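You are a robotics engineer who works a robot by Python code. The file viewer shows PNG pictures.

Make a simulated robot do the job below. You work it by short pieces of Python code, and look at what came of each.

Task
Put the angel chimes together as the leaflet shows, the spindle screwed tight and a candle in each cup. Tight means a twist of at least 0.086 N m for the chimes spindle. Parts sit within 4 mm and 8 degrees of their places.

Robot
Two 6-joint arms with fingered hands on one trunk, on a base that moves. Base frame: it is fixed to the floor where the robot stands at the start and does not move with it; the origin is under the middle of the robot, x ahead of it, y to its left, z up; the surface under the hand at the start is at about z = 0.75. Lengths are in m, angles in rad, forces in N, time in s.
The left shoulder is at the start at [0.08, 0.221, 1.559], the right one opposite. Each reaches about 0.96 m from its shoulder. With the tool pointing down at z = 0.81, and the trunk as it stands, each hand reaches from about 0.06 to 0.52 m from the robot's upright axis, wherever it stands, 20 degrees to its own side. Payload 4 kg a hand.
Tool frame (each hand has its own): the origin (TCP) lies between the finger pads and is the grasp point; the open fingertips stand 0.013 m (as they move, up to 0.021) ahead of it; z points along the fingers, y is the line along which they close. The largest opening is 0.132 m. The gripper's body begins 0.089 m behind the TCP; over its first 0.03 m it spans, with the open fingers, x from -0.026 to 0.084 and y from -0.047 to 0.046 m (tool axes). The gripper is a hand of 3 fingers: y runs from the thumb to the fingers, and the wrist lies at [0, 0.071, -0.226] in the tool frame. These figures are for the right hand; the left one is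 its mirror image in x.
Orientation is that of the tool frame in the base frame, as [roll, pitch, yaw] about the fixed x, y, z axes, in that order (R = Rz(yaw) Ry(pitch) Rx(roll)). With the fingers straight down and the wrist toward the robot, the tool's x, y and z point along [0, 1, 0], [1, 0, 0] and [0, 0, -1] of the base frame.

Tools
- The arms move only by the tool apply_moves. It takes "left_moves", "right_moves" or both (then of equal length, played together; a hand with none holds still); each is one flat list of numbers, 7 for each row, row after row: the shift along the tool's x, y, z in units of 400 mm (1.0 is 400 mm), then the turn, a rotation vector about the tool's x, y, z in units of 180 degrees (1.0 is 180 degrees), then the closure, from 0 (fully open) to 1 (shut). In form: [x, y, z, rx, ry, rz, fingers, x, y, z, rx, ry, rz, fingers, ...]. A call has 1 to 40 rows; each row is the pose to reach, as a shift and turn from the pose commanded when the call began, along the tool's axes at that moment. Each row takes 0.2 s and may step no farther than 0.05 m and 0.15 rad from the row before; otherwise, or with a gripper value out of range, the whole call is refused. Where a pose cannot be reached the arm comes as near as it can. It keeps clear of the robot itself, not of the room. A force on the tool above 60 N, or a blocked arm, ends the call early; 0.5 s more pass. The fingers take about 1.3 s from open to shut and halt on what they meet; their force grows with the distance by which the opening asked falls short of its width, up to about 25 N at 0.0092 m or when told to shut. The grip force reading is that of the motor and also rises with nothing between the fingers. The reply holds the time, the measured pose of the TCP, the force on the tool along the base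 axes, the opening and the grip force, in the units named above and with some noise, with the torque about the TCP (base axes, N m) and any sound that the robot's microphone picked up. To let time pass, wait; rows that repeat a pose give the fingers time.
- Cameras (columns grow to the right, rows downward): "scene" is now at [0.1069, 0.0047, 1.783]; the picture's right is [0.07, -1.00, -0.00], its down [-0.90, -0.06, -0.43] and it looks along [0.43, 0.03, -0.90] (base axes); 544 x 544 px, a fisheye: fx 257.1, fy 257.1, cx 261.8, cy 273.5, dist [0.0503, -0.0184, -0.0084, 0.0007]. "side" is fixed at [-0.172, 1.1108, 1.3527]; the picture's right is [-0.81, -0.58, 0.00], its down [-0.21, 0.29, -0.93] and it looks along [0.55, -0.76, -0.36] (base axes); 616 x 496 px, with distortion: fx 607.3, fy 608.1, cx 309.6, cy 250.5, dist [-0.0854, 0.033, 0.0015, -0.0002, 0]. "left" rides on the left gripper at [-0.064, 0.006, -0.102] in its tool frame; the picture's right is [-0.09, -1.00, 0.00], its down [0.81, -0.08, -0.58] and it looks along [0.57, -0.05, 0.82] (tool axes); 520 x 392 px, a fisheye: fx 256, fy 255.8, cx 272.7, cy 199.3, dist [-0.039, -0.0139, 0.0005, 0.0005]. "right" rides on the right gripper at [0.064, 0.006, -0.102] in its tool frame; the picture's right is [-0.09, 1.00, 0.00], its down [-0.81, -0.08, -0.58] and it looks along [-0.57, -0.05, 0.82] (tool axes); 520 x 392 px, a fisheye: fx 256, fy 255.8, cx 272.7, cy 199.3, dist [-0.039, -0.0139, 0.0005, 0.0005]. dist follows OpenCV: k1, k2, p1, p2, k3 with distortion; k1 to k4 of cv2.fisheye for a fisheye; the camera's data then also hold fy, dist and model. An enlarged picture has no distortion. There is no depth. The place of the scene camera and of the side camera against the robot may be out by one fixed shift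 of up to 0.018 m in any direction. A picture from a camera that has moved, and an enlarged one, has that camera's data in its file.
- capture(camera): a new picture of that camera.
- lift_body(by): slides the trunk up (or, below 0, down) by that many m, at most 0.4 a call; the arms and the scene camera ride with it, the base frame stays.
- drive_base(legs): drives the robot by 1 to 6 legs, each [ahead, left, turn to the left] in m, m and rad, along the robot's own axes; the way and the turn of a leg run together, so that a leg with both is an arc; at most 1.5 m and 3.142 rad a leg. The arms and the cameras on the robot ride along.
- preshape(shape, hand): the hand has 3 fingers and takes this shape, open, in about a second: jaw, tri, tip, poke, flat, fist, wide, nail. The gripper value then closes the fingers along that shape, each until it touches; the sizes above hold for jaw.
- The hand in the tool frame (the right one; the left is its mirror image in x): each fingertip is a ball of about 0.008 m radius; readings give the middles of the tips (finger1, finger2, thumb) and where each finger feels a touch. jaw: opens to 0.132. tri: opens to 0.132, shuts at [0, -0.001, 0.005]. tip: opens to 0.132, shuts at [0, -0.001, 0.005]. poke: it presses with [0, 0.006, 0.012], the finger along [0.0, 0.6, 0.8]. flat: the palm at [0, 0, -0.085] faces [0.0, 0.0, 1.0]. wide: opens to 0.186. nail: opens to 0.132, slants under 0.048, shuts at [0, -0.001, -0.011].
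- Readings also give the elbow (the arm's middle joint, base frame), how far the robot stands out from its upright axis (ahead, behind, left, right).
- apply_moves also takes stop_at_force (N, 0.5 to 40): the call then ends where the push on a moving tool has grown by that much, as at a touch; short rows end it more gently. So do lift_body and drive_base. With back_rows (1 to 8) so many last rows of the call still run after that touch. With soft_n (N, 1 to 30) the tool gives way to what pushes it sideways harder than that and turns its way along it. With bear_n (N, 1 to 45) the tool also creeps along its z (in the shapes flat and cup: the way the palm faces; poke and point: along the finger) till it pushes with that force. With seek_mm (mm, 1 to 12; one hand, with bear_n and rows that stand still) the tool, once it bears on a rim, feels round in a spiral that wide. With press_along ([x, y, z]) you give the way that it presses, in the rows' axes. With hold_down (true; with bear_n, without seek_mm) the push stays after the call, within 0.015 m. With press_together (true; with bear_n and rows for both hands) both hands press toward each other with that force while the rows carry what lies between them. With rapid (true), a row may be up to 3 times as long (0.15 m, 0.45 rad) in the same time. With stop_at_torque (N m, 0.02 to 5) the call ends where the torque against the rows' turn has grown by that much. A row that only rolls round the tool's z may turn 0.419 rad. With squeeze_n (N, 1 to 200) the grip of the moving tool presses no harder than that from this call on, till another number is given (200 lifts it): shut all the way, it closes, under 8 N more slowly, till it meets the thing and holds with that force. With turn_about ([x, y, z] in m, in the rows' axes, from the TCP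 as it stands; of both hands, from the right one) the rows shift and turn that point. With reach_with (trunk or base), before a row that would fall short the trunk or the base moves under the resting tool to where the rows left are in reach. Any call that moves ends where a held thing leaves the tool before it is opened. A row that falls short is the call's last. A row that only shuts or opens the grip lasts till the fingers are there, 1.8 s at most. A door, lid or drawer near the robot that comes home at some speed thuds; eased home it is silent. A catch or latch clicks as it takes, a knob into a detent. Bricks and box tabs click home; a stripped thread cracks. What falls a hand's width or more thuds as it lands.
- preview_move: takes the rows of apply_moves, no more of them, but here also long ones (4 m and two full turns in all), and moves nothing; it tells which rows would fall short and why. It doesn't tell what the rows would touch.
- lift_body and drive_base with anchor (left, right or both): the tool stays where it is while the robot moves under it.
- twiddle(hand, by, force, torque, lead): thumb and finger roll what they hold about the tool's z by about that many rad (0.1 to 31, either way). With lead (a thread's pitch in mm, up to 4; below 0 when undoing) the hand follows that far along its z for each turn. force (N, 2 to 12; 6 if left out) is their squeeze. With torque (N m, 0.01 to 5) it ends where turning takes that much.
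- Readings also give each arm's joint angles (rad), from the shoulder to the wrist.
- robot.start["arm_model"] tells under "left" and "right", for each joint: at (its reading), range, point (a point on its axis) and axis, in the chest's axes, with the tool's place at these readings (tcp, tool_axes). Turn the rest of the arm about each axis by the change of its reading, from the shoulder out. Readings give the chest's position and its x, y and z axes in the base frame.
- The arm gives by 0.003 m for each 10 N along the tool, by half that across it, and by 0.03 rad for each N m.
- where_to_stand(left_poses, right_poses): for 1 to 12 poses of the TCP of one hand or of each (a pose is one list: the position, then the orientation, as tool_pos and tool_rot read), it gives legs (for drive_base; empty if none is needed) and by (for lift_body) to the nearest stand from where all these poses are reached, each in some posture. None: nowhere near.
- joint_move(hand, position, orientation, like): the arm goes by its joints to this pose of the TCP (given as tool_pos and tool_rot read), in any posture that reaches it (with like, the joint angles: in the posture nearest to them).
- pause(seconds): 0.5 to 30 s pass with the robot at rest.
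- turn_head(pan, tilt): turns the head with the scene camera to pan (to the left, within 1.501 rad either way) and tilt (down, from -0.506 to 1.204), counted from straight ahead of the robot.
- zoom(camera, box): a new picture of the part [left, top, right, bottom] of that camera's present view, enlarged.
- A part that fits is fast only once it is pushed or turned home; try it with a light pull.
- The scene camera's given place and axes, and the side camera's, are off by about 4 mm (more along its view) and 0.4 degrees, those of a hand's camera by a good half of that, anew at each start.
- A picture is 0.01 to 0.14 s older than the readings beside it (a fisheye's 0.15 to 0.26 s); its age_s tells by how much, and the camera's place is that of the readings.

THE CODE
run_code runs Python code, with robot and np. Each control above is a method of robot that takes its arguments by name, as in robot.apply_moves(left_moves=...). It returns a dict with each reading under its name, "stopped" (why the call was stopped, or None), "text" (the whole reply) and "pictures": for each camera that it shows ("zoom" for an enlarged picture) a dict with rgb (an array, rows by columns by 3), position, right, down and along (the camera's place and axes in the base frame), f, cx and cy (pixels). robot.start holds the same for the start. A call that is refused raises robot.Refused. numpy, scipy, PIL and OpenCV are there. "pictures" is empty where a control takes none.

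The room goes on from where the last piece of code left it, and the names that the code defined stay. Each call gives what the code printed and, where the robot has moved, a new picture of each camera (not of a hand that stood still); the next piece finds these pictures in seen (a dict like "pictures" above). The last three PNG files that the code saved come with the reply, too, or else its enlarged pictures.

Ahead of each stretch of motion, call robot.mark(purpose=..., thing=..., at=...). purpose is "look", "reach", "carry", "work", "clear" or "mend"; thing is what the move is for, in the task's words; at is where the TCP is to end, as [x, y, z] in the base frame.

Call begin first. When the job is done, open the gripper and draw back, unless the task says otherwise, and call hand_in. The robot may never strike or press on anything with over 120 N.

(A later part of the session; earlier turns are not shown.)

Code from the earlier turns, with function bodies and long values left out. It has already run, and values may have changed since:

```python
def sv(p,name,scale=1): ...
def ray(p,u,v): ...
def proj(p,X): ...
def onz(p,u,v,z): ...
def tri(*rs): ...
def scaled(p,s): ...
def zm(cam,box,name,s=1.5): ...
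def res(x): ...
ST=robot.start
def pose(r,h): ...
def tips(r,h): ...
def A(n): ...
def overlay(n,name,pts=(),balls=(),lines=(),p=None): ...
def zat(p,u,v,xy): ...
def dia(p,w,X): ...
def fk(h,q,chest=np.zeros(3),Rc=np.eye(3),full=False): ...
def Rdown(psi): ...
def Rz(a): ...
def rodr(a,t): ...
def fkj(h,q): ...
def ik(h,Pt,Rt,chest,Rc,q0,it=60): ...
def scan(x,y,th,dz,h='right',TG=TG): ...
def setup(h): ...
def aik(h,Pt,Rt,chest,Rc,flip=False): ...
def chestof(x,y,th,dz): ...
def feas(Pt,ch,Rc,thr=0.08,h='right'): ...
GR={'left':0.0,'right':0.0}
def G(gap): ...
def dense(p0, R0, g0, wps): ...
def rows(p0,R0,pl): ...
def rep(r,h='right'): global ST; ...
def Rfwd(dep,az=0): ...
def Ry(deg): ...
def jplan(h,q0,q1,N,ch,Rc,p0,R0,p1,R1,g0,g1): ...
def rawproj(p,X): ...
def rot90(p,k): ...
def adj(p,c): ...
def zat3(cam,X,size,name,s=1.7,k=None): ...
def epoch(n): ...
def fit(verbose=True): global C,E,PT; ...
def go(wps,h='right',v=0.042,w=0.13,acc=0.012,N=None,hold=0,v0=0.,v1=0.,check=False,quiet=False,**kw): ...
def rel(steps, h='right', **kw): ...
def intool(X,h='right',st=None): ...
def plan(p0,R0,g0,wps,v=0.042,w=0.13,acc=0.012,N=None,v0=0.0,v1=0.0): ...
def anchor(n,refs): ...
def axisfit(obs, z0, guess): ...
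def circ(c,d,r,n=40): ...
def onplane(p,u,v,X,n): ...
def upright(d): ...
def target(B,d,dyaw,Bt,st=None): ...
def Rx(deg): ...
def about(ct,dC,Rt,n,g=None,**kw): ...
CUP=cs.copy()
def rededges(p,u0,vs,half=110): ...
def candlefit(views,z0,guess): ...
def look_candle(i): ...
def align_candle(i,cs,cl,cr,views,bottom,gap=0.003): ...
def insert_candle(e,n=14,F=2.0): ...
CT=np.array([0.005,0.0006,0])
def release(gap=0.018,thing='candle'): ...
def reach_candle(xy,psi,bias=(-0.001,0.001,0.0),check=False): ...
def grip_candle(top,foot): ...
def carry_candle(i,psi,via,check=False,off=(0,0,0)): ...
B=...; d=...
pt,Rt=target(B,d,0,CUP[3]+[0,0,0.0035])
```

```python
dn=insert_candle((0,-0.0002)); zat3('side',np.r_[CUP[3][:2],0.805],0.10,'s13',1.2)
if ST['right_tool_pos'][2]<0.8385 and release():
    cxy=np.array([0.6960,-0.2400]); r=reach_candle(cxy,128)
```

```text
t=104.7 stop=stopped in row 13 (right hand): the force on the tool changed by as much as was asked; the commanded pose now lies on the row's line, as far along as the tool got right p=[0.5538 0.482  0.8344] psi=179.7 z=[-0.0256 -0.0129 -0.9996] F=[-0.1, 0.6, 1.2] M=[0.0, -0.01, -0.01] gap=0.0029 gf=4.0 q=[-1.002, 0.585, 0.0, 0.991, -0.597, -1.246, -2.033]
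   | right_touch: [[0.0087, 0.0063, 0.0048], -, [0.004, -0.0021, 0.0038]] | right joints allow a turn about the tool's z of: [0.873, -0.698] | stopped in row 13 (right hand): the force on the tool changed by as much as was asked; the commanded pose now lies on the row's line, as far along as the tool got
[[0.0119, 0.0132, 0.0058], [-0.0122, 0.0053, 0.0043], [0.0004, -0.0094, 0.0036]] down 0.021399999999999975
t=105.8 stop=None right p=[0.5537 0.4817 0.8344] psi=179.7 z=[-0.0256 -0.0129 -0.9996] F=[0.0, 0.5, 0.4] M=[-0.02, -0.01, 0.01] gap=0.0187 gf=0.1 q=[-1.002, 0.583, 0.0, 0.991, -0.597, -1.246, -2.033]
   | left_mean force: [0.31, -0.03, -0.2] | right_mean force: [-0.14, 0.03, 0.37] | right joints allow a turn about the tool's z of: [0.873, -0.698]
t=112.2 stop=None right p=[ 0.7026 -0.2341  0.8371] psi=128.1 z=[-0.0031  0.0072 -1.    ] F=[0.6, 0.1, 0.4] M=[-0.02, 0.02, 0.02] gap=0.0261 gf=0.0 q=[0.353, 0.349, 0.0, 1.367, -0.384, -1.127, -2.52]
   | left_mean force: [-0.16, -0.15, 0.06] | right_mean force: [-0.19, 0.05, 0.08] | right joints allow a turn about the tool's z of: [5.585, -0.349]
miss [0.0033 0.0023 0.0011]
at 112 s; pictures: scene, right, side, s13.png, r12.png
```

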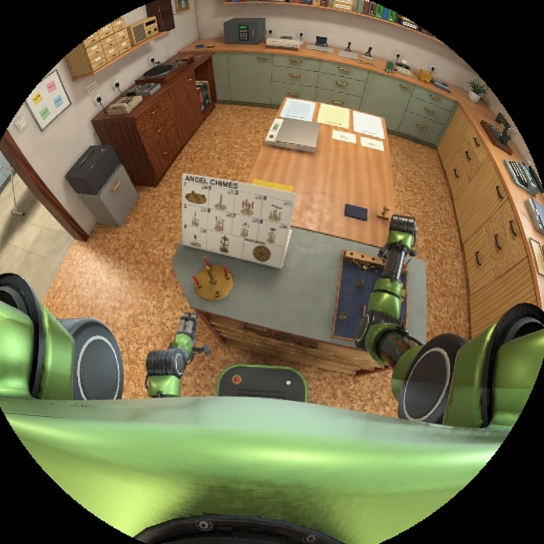

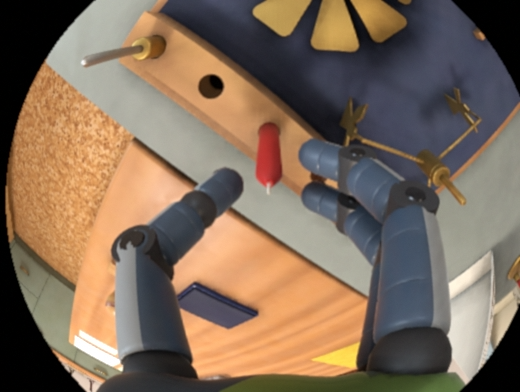

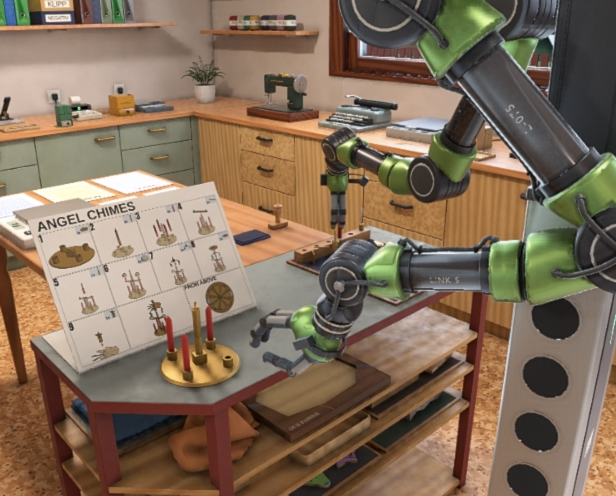

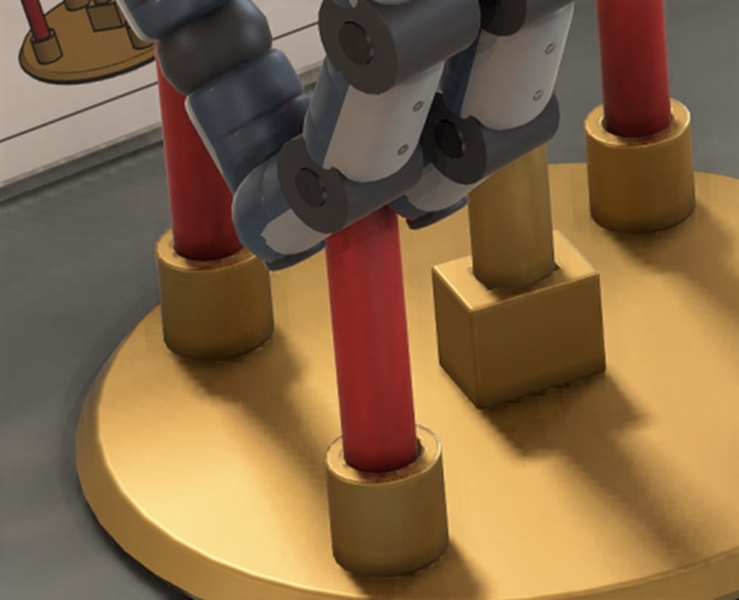

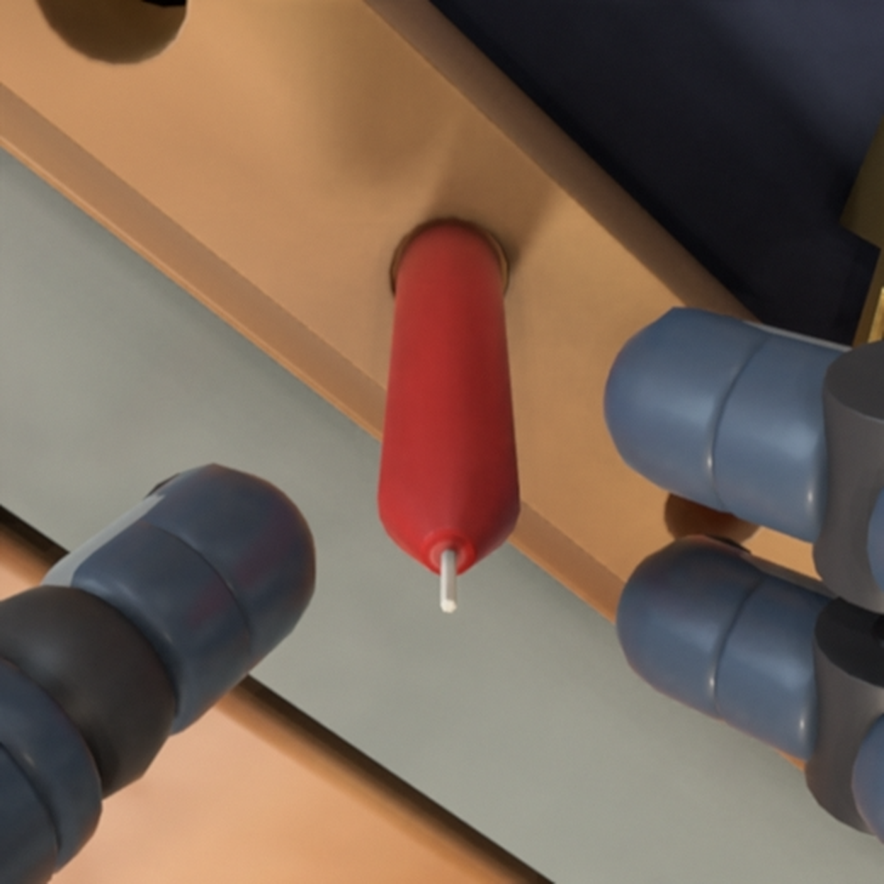

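```python
if grip_candle((449,606),(449,274)):
    r=carry_candle(2,152,[(0.55,0.20,0.915)],off=np.array([-0.001,0.001,-0.002])); print(r['right_fingertips']); look_candle(2)
```

```text
[ 0.6957 -0.2398  0.8567] [ 0.6951 -0.2405  0.79  ] [ 0.0093 -0.0003  0.0061]
[-0.0022 -0.0042 -0.    ]
t=113.7 stop=None right p=[ 0.7005 -0.2387  0.8362] psi=128.1 z=[-0.0031  0.0072 -1.    ] F=[-0.4, 0.2, 0.0] M=[0.01, 0.05, -0.02] gap=0.0014 gf=4.4 q=[0.363, 0.347, 0.0, 1.367, -0.377, -1.126, -2.532]
   | right_touch: [[0.0079, 0.0058, 0.0063], -, [0.0022, -0.0045, 0.0035]] | right joints allow a turn about the tool's z of: [5.585, -0.349]
[[0.0121, 0.0097, 0.0063], [-0.0119, 0.0058, 0.0049], [0.0005, -0.0108, 0.0038]]
t=119.3 stop=None right p=[0.5228 0.4059 0.8529] psi=151.9 z=[ 0.0053 -0.0062 -1.    ] F=[-0.5, 0.2, 5.2] M=[-0.01, 0.02, -0.03] gap=0.0008 gf=4.0 q=[-1.005, 0.407, 0.0, 1.321, -0.705, -1.649, -1.726]
   | left_mean force: [0.16, -0.09, 0.27] | right_mean force: [-0.53, 0.15, 4.92] | right_touch: [[0.0079, 0.0061, 0.006], -, [0.002, -0.0038, 0.0058]] | right joints allow a turn about the tool's z of: [0.698, -1.222]
[[0.0121, 0.0097, 0.0063], [-0.0123, 0.0049, 0.0036], [0.0005, -0.0104, 0.0039]]
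at 119 s; pictures: scene, right, side, s13.png, l13.png, r13.png
```

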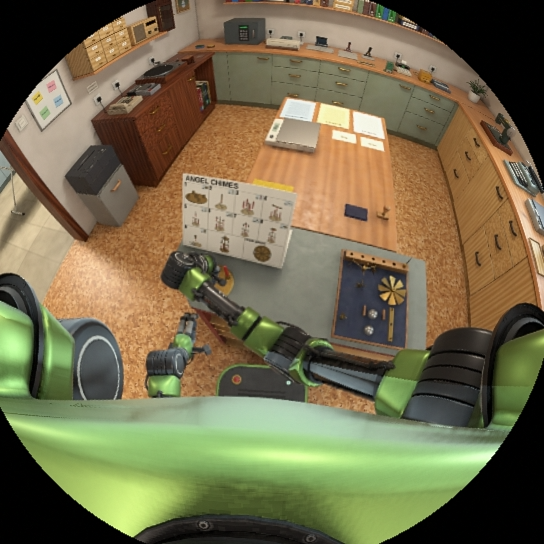

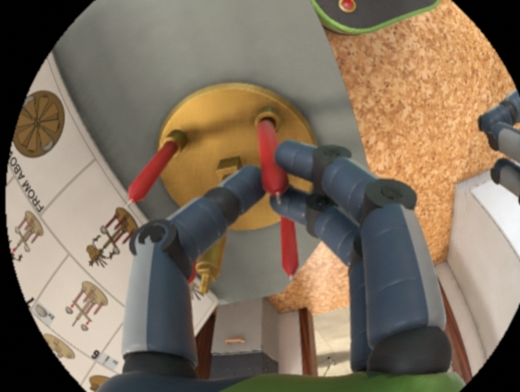

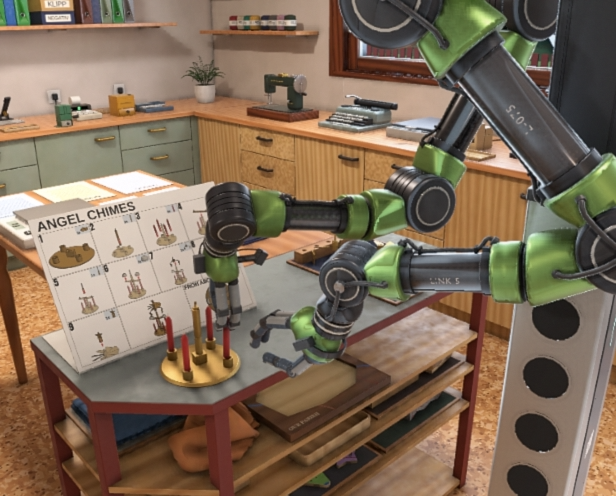

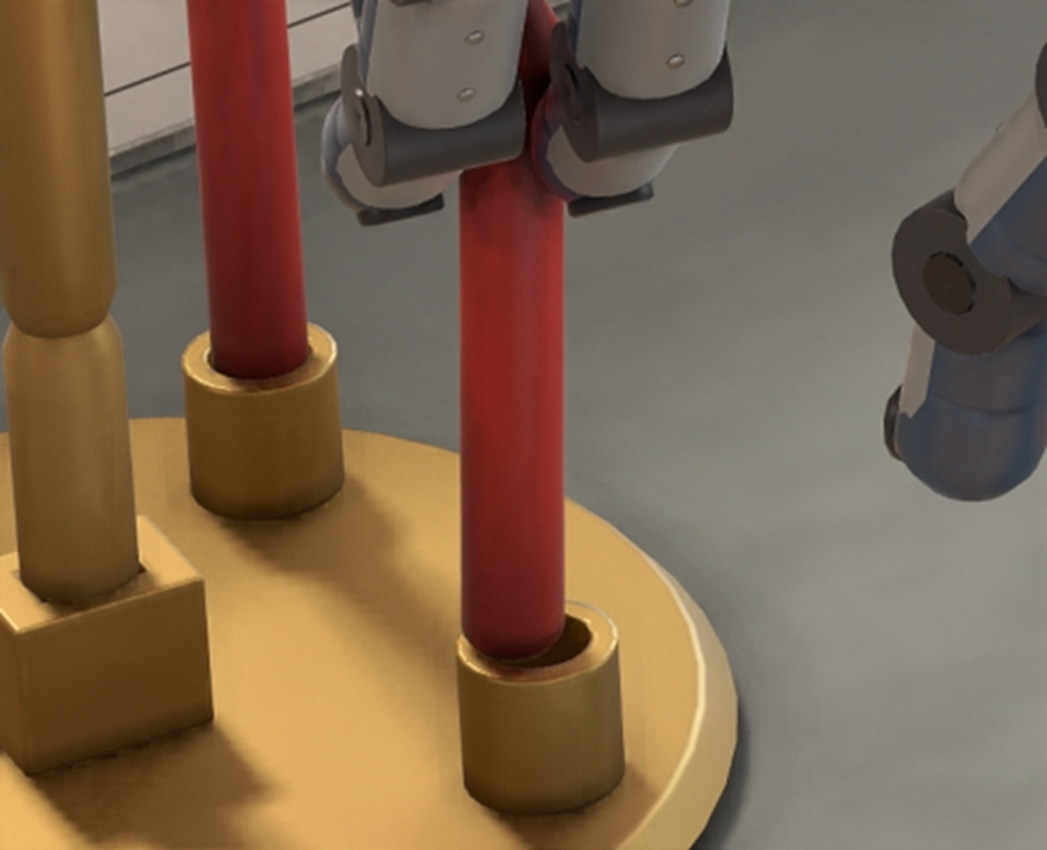

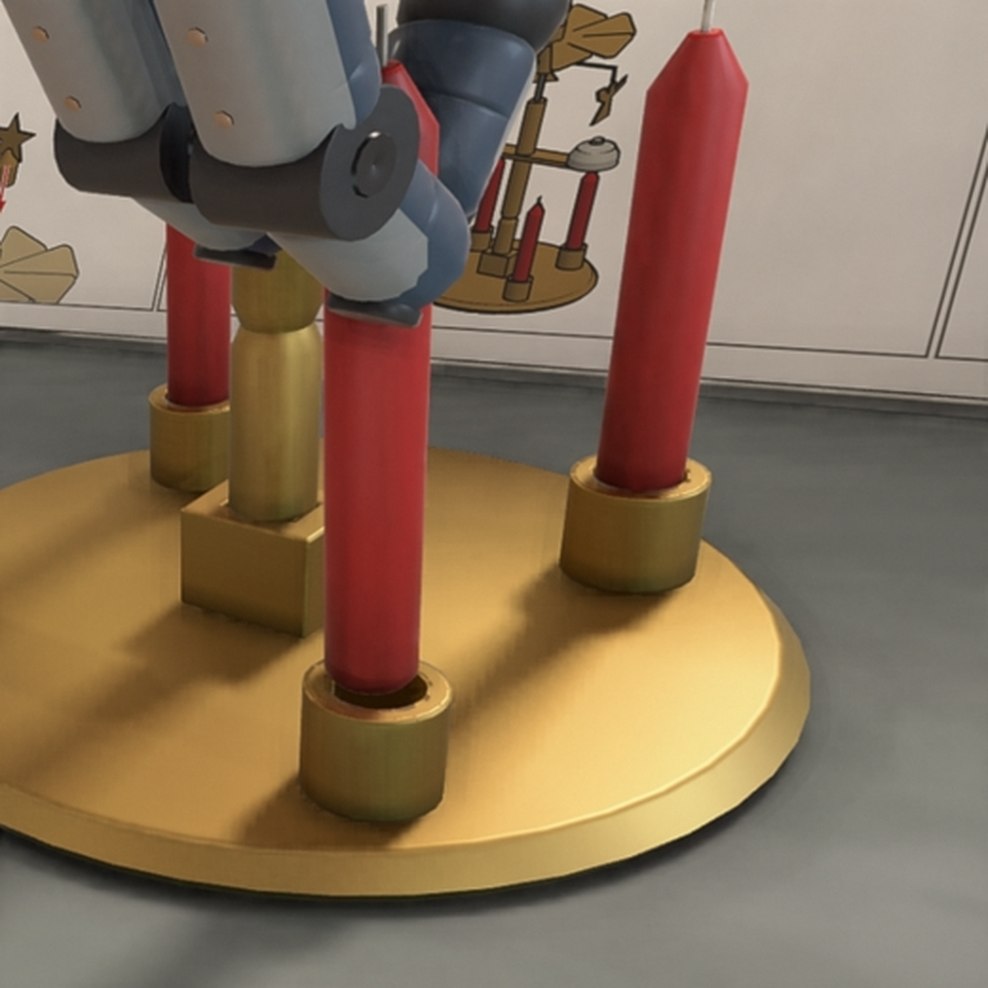

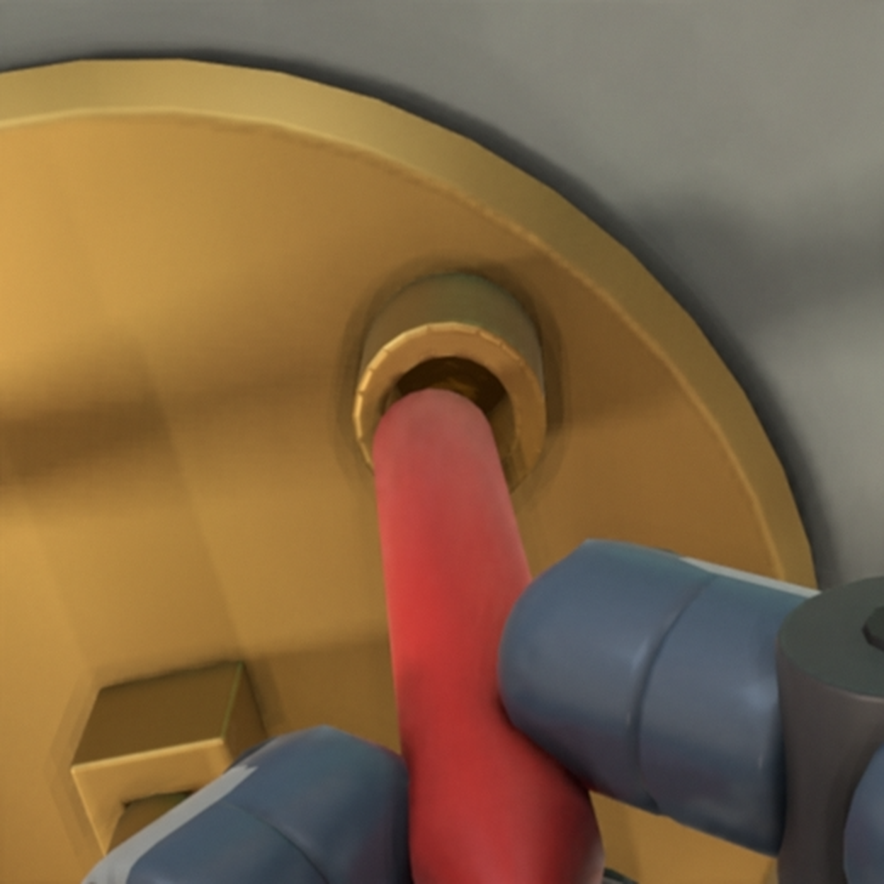

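```python
B,d=align_candle(2,(538,641),(377,690),(451,419),dict(s=(513,605,250),l=(372,640,350),r=(433,460,570)),dict(s=(513,633),l=(372,672)))
p,R=pose(ST,'right'); pt,Rt=target(B,d,0,np.r_[CUP[2][:2],B[2]+0.006])
r=go([(p+[0,0,0.005],R,GR['right'],0.001),(pt,Rt,GR['right'])],v=0.01,w=0.05,acc=0.005,hold=2); look_candle(2)
```

```text
s13 anchor mm 0.27
l13 anchor mm 0.51
r13 anchor mm 2.05
side [ 95.  96.  98. 100. 101. 102. 102.]
left [ 88.  92.  95.  97. 101. 104. 104.]
right [125. 129. 130. 133. 135. 138. 142.]
axis res mm [ 0.07  0.07  0.09  0.04  0.04  0.07  0.11 -0.05 -0.1  -0.11 -0.07 -0.05 -0.07 -0.07 -0.05 -0.03  0.06  0.08  0.13  0.14  0.12]
foot-cup [0.0028 0.0011 0.0012] [-0.0848  0.0249  0.9961] tilt 5.072072696407897
t=121.5 stop=None right p=[0.5266 0.403  0.8578] psi=151.8 z=[-0.0774  0.0176 -0.9968] F=[-0.2, 0.6, -0.4] M=[-0.01, 0.0, 0.01] gap=0.0007 gf=4.0 q=[-0.962, 0.422, 0.0, 1.326, -0.621, -1.667, -1.777]
   | left_mean force: [0.07, -0.16, -0.07] | right_mean force: [0.25, 0.08, 0.01] | right_touch: [[0.0078, 0.0062, 0.006], -, [0.002, -0.0041, 0.0044]] | right joints allow a turn about the tool's z of: [0.698, -1.222]
at 121 s; pictures: scene, right, side, s13.png, l13.png, r13.png
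```

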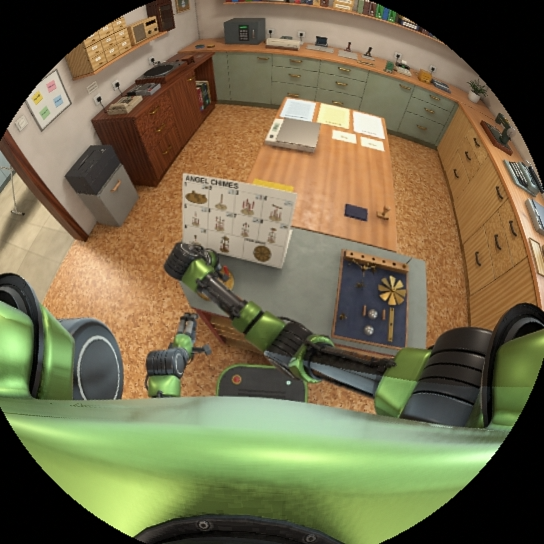

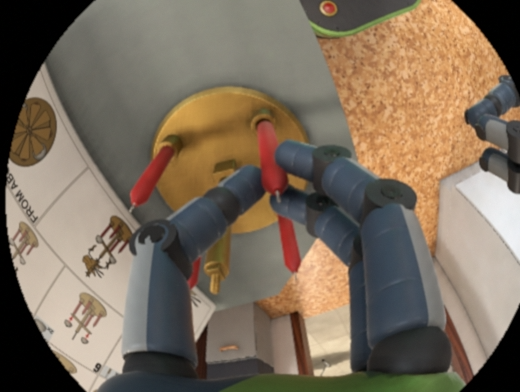

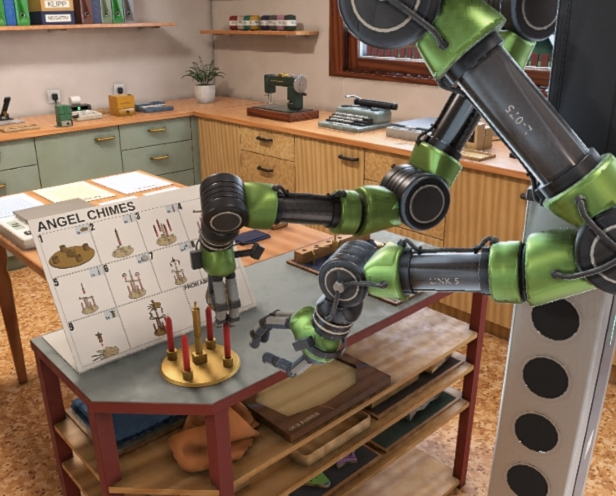

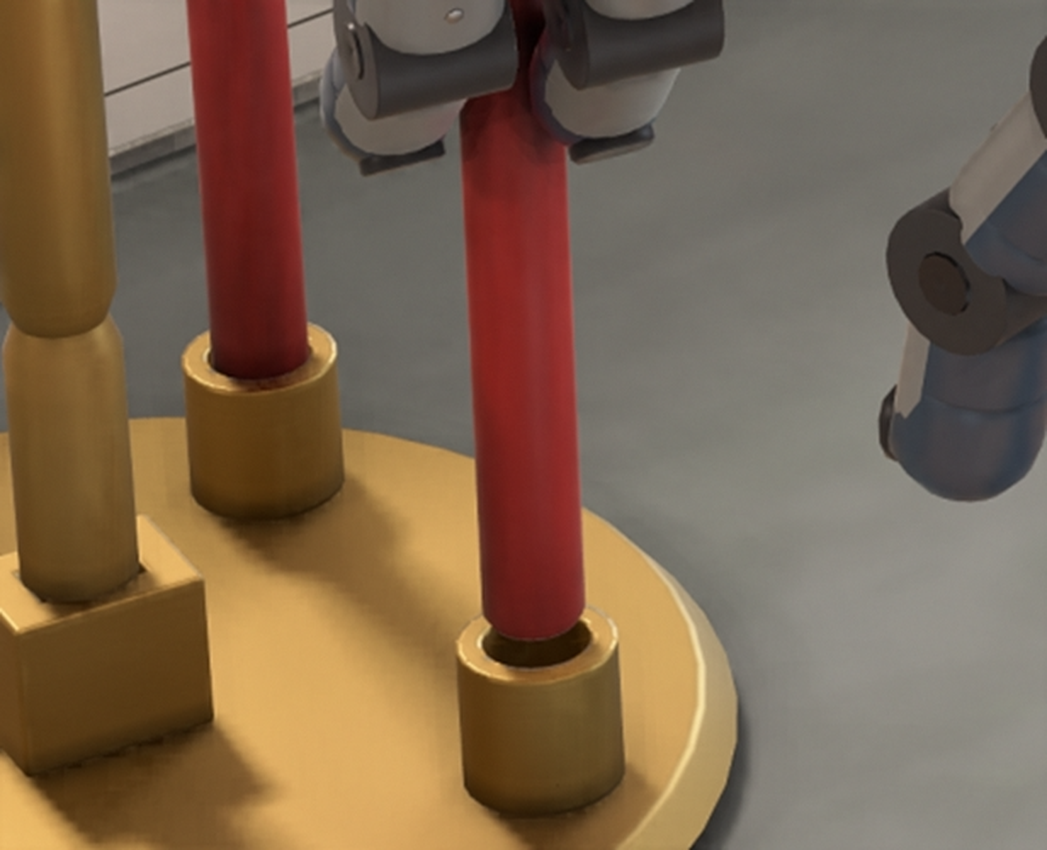

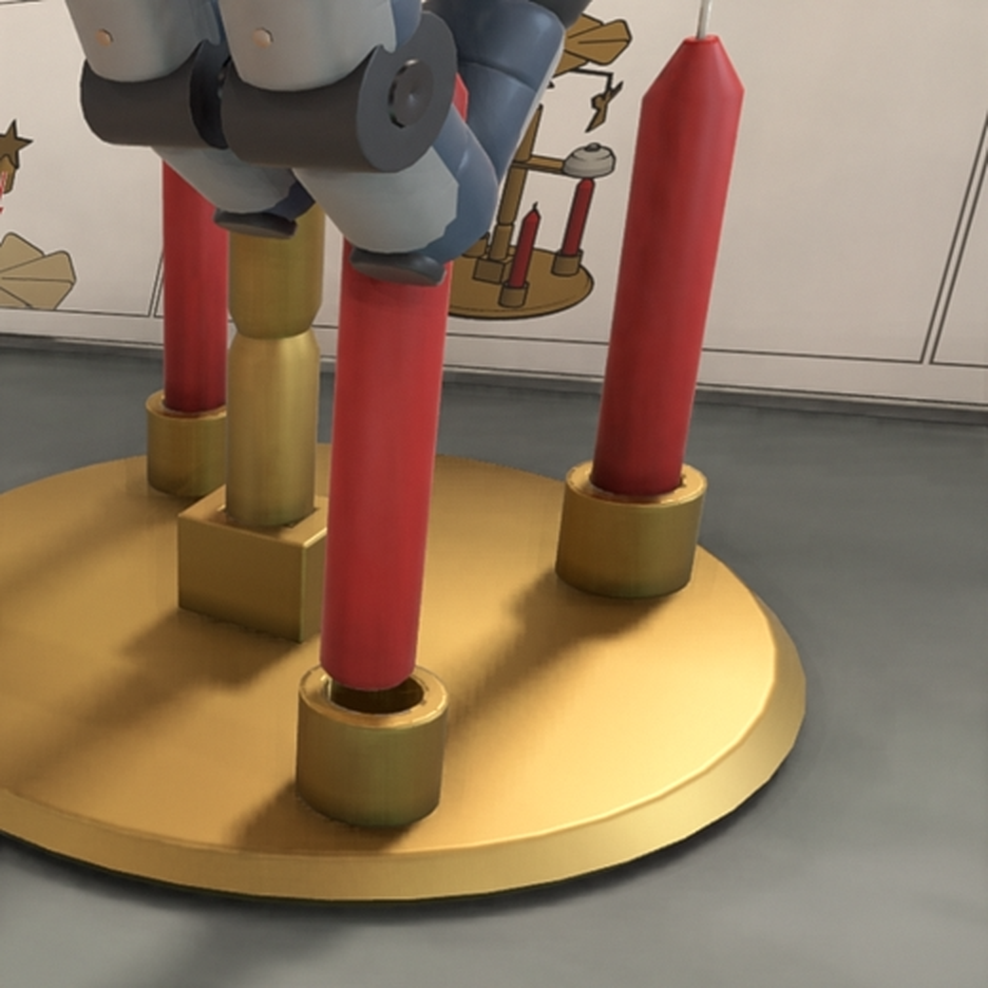

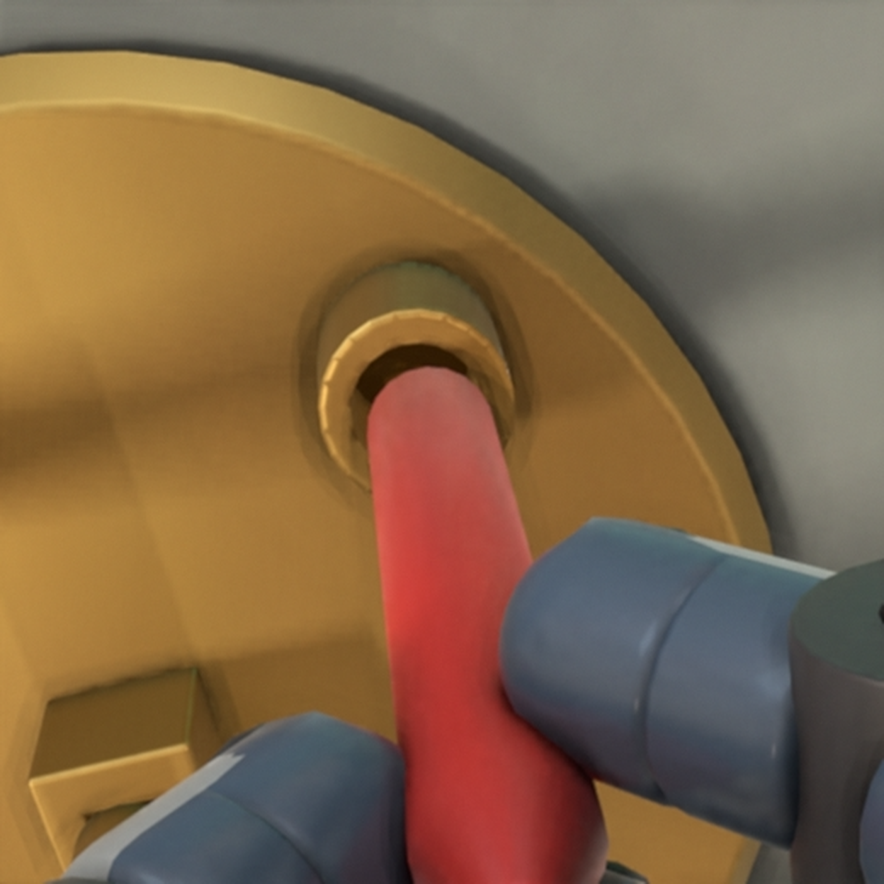

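```python
B,d=align_candle(2,(538,641),(373,696),(418,406),dict(s=(533,590,210),l=(370,640,320),r=(433,440,550)),dict(s=(534,613),l=(367,668)))
dn=insert_candle(CUP[2]-B,n=15); zat3('side',np.r_[CUP[2][:2],0.805],0.10,'s13',1.2)
```

```text
s13 anchor mm 0.27
l13 anchor mm 1.38
r13 anchor mm 1.54
side [ 95.  97.  98. 101. 101. 102. 102.]
left [ 91.  94.  97. 100. 103. 106. 106.]
right [133. 133. 136. 139. 141. 144. 148.]
axis res mm [ 0.17  0.16  0.17  0.12  0.12  0.12  0.13 -0.21 -0.2  -0.14 -0.15 -0.13 -0.11 -0.09 -0.02  0.02  0.1   0.15  0.19  0.21  0.22]
foot-cup [-0.0004  0.0009  0.0046] [-0.0075 -0.005   1.    ] tilt 0.5184686123582889
t=123.1 stop=stopped in row 6 (right hand): the force on the tool changed by as much as was asked; the commanded pose now lies on the row's line, as far along as the tool got right p=[0.5261 0.4005 0.8529] psi=151.8 z=[-0.0774  0.0176 -0.9968] F=[0.6, -0.2, 0.5] M=[-0.04, 0.02, 0.01] gap=0.0008 gf=4.1 q=[-0.96, 0.415, 0.0, 1.328, -0.621, -1.662, -1.775]
   | right_touch: [[0.0082, 0.0063, 0.0054], -, [0.0029, -0.0038, 0.0051]] | right joints allow a turn about the tool's z of: [0.698, -1.222] | stopped in row 6 (right hand): the force on the tool changed by as much as was asked; the commanded pose now lies on the row's line, as far along as the tool got
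[[0.0121, 0.0097, 0.0063], [-0.0123, 0.0049, 0.0036], [0.0012, -0.0115, 0.0043]] down 0.0049000000000000155
at 123 s; pictures: scene, right, side, s13.png
```

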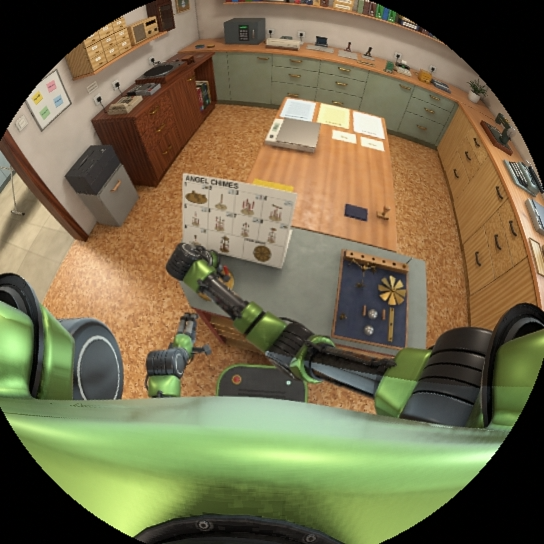

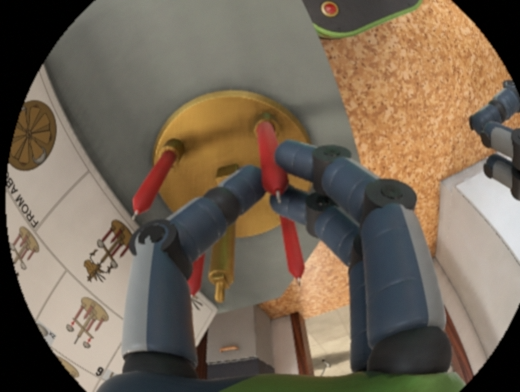

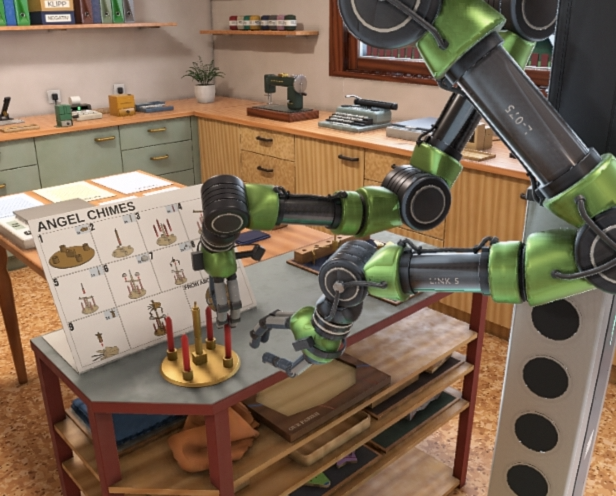

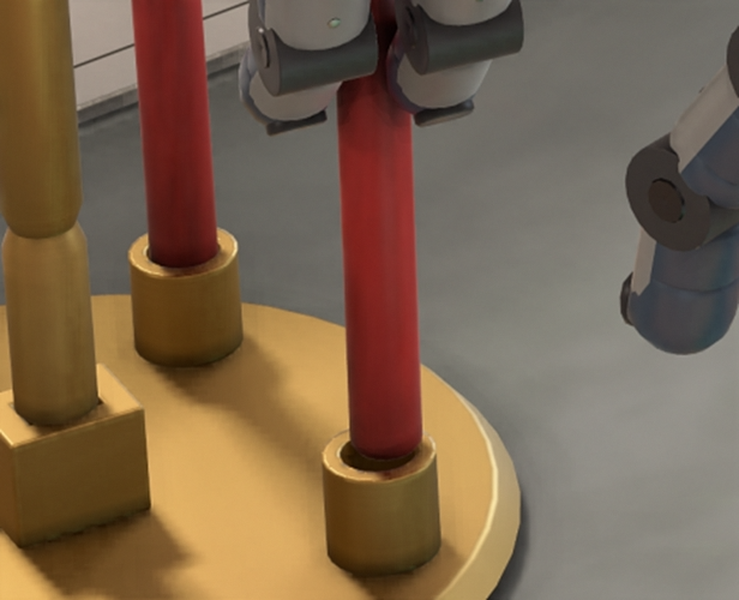

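```python
look_candle(2)
```

```text
at 123 s; pictures: s13.png, l13.png, r13.png
```

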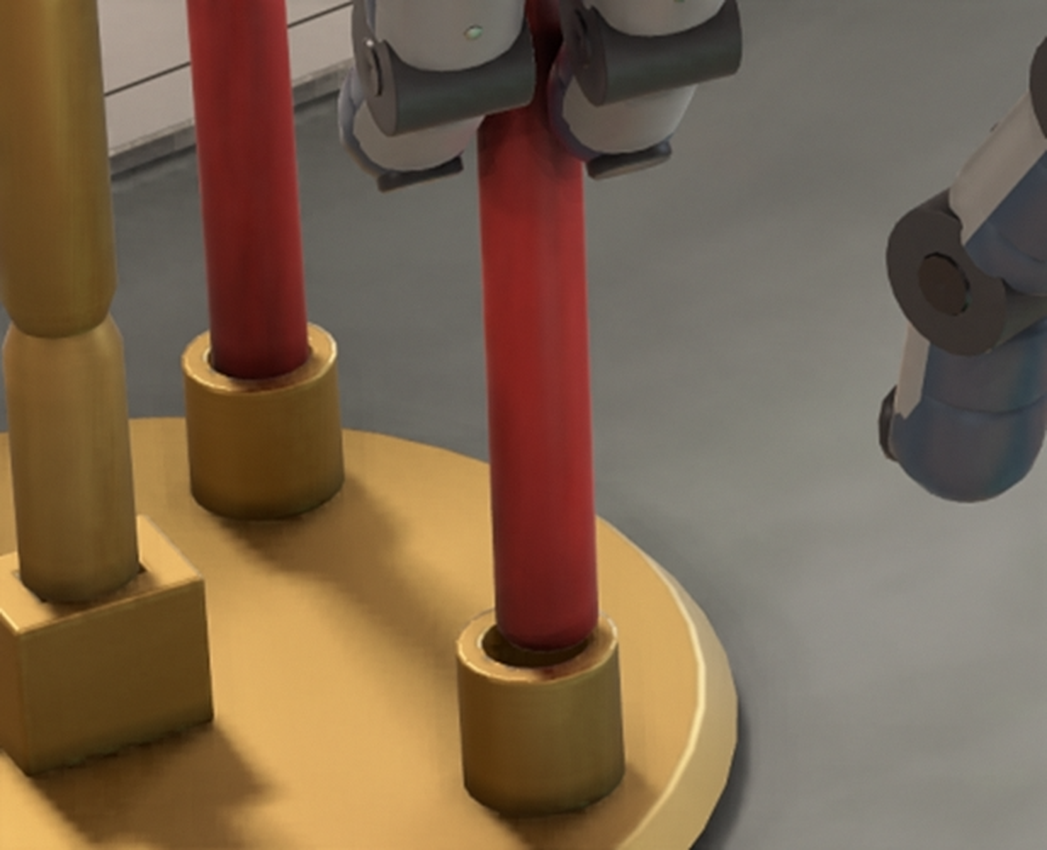

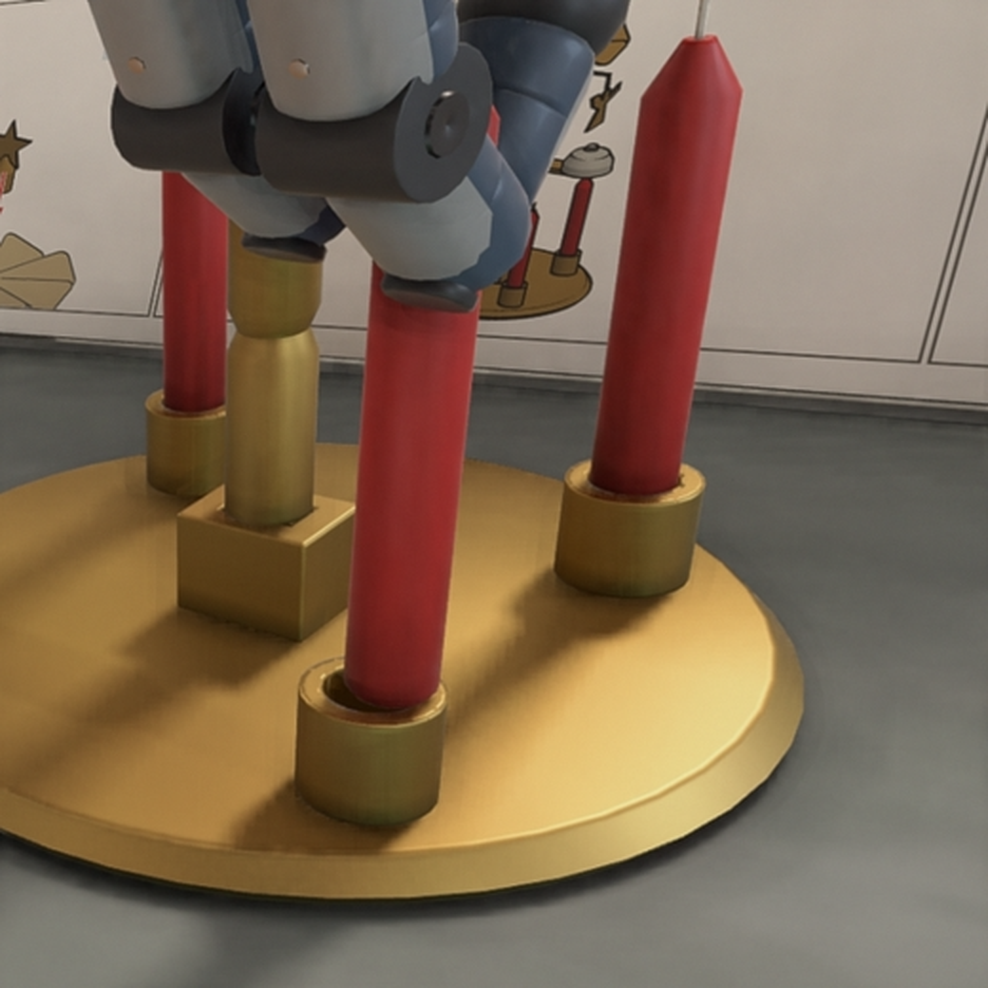

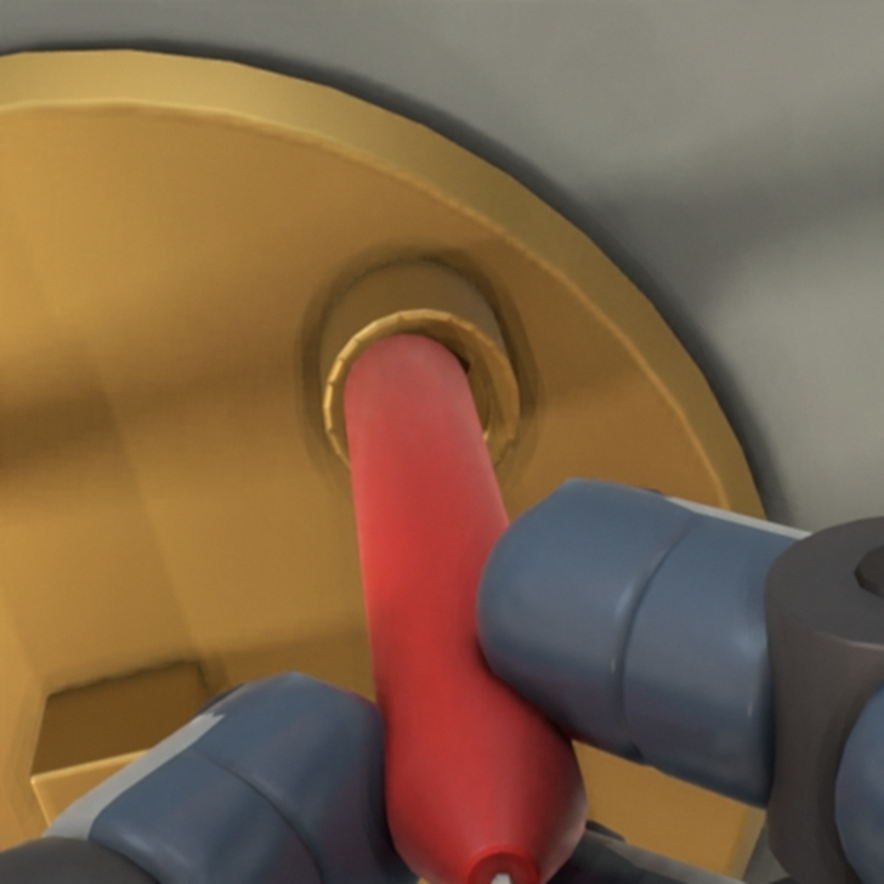

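```python
B,d=align_candle(2,(538,641),(372,696),(422,405),dict(s=(547,600,230),l=(396,650,345),r=(410,410,510)),dict(s=(548,623),l=(392,687)))
e=CUP[2]-B
r=rel([(e[0],e[1],0.0005,0,GR['right'])]*3); look_candle(2)
```

```text
s13 anchor mm 0.27
l13 anchor mm 1.49
r13 anchor mm 1.44
side [ 95.  96.  98. 100. 101. 102. 102.]
left [ 91.  94.  98. 100. 104. 106. 106.]
right [131. 134. 135. 137. 140. 142. 145.]
axis res mm [ 0.07  0.03  0.04  0.05  0.02  0.05  0.05 -0.04 -0.09 -0.07 -0.04 -0.01 -0.03 -0.04 -0.04  0.01  0.06  0.04  0.07  0.06  0.07]
foot-cup [ 0.0004 -0.0022  0.0014] [-0.0108 -0.0093  0.9999] tilt 0.8197865303114872
t=123.7 stop=None right p=[0.5253 0.4025 0.8544] psi=151.8 z=[-0.0774  0.0176 -0.9968] F=[-0.1, -0.1, -0.3] M=[0.0, 0.01, 0.0] gap=0.0007 gf=3.8 q=[-0.963, 0.421, 0.0, 1.319, -0.621, -1.662, -1.772]
   | left_mean force: [-0.16, -0.18, 0.01] | right_mean force: [0.03, -0.08, -0.08] | right_touch: [[0.0077, 0.0055, 0.0059], -, [0.0025, -0.0041, 0.0046]] | right joints allow a turn about the tool's z of: [0.698, -1.222]
at 124 s; pictures: scene, side, s13.png, l13.png, r13.png
```

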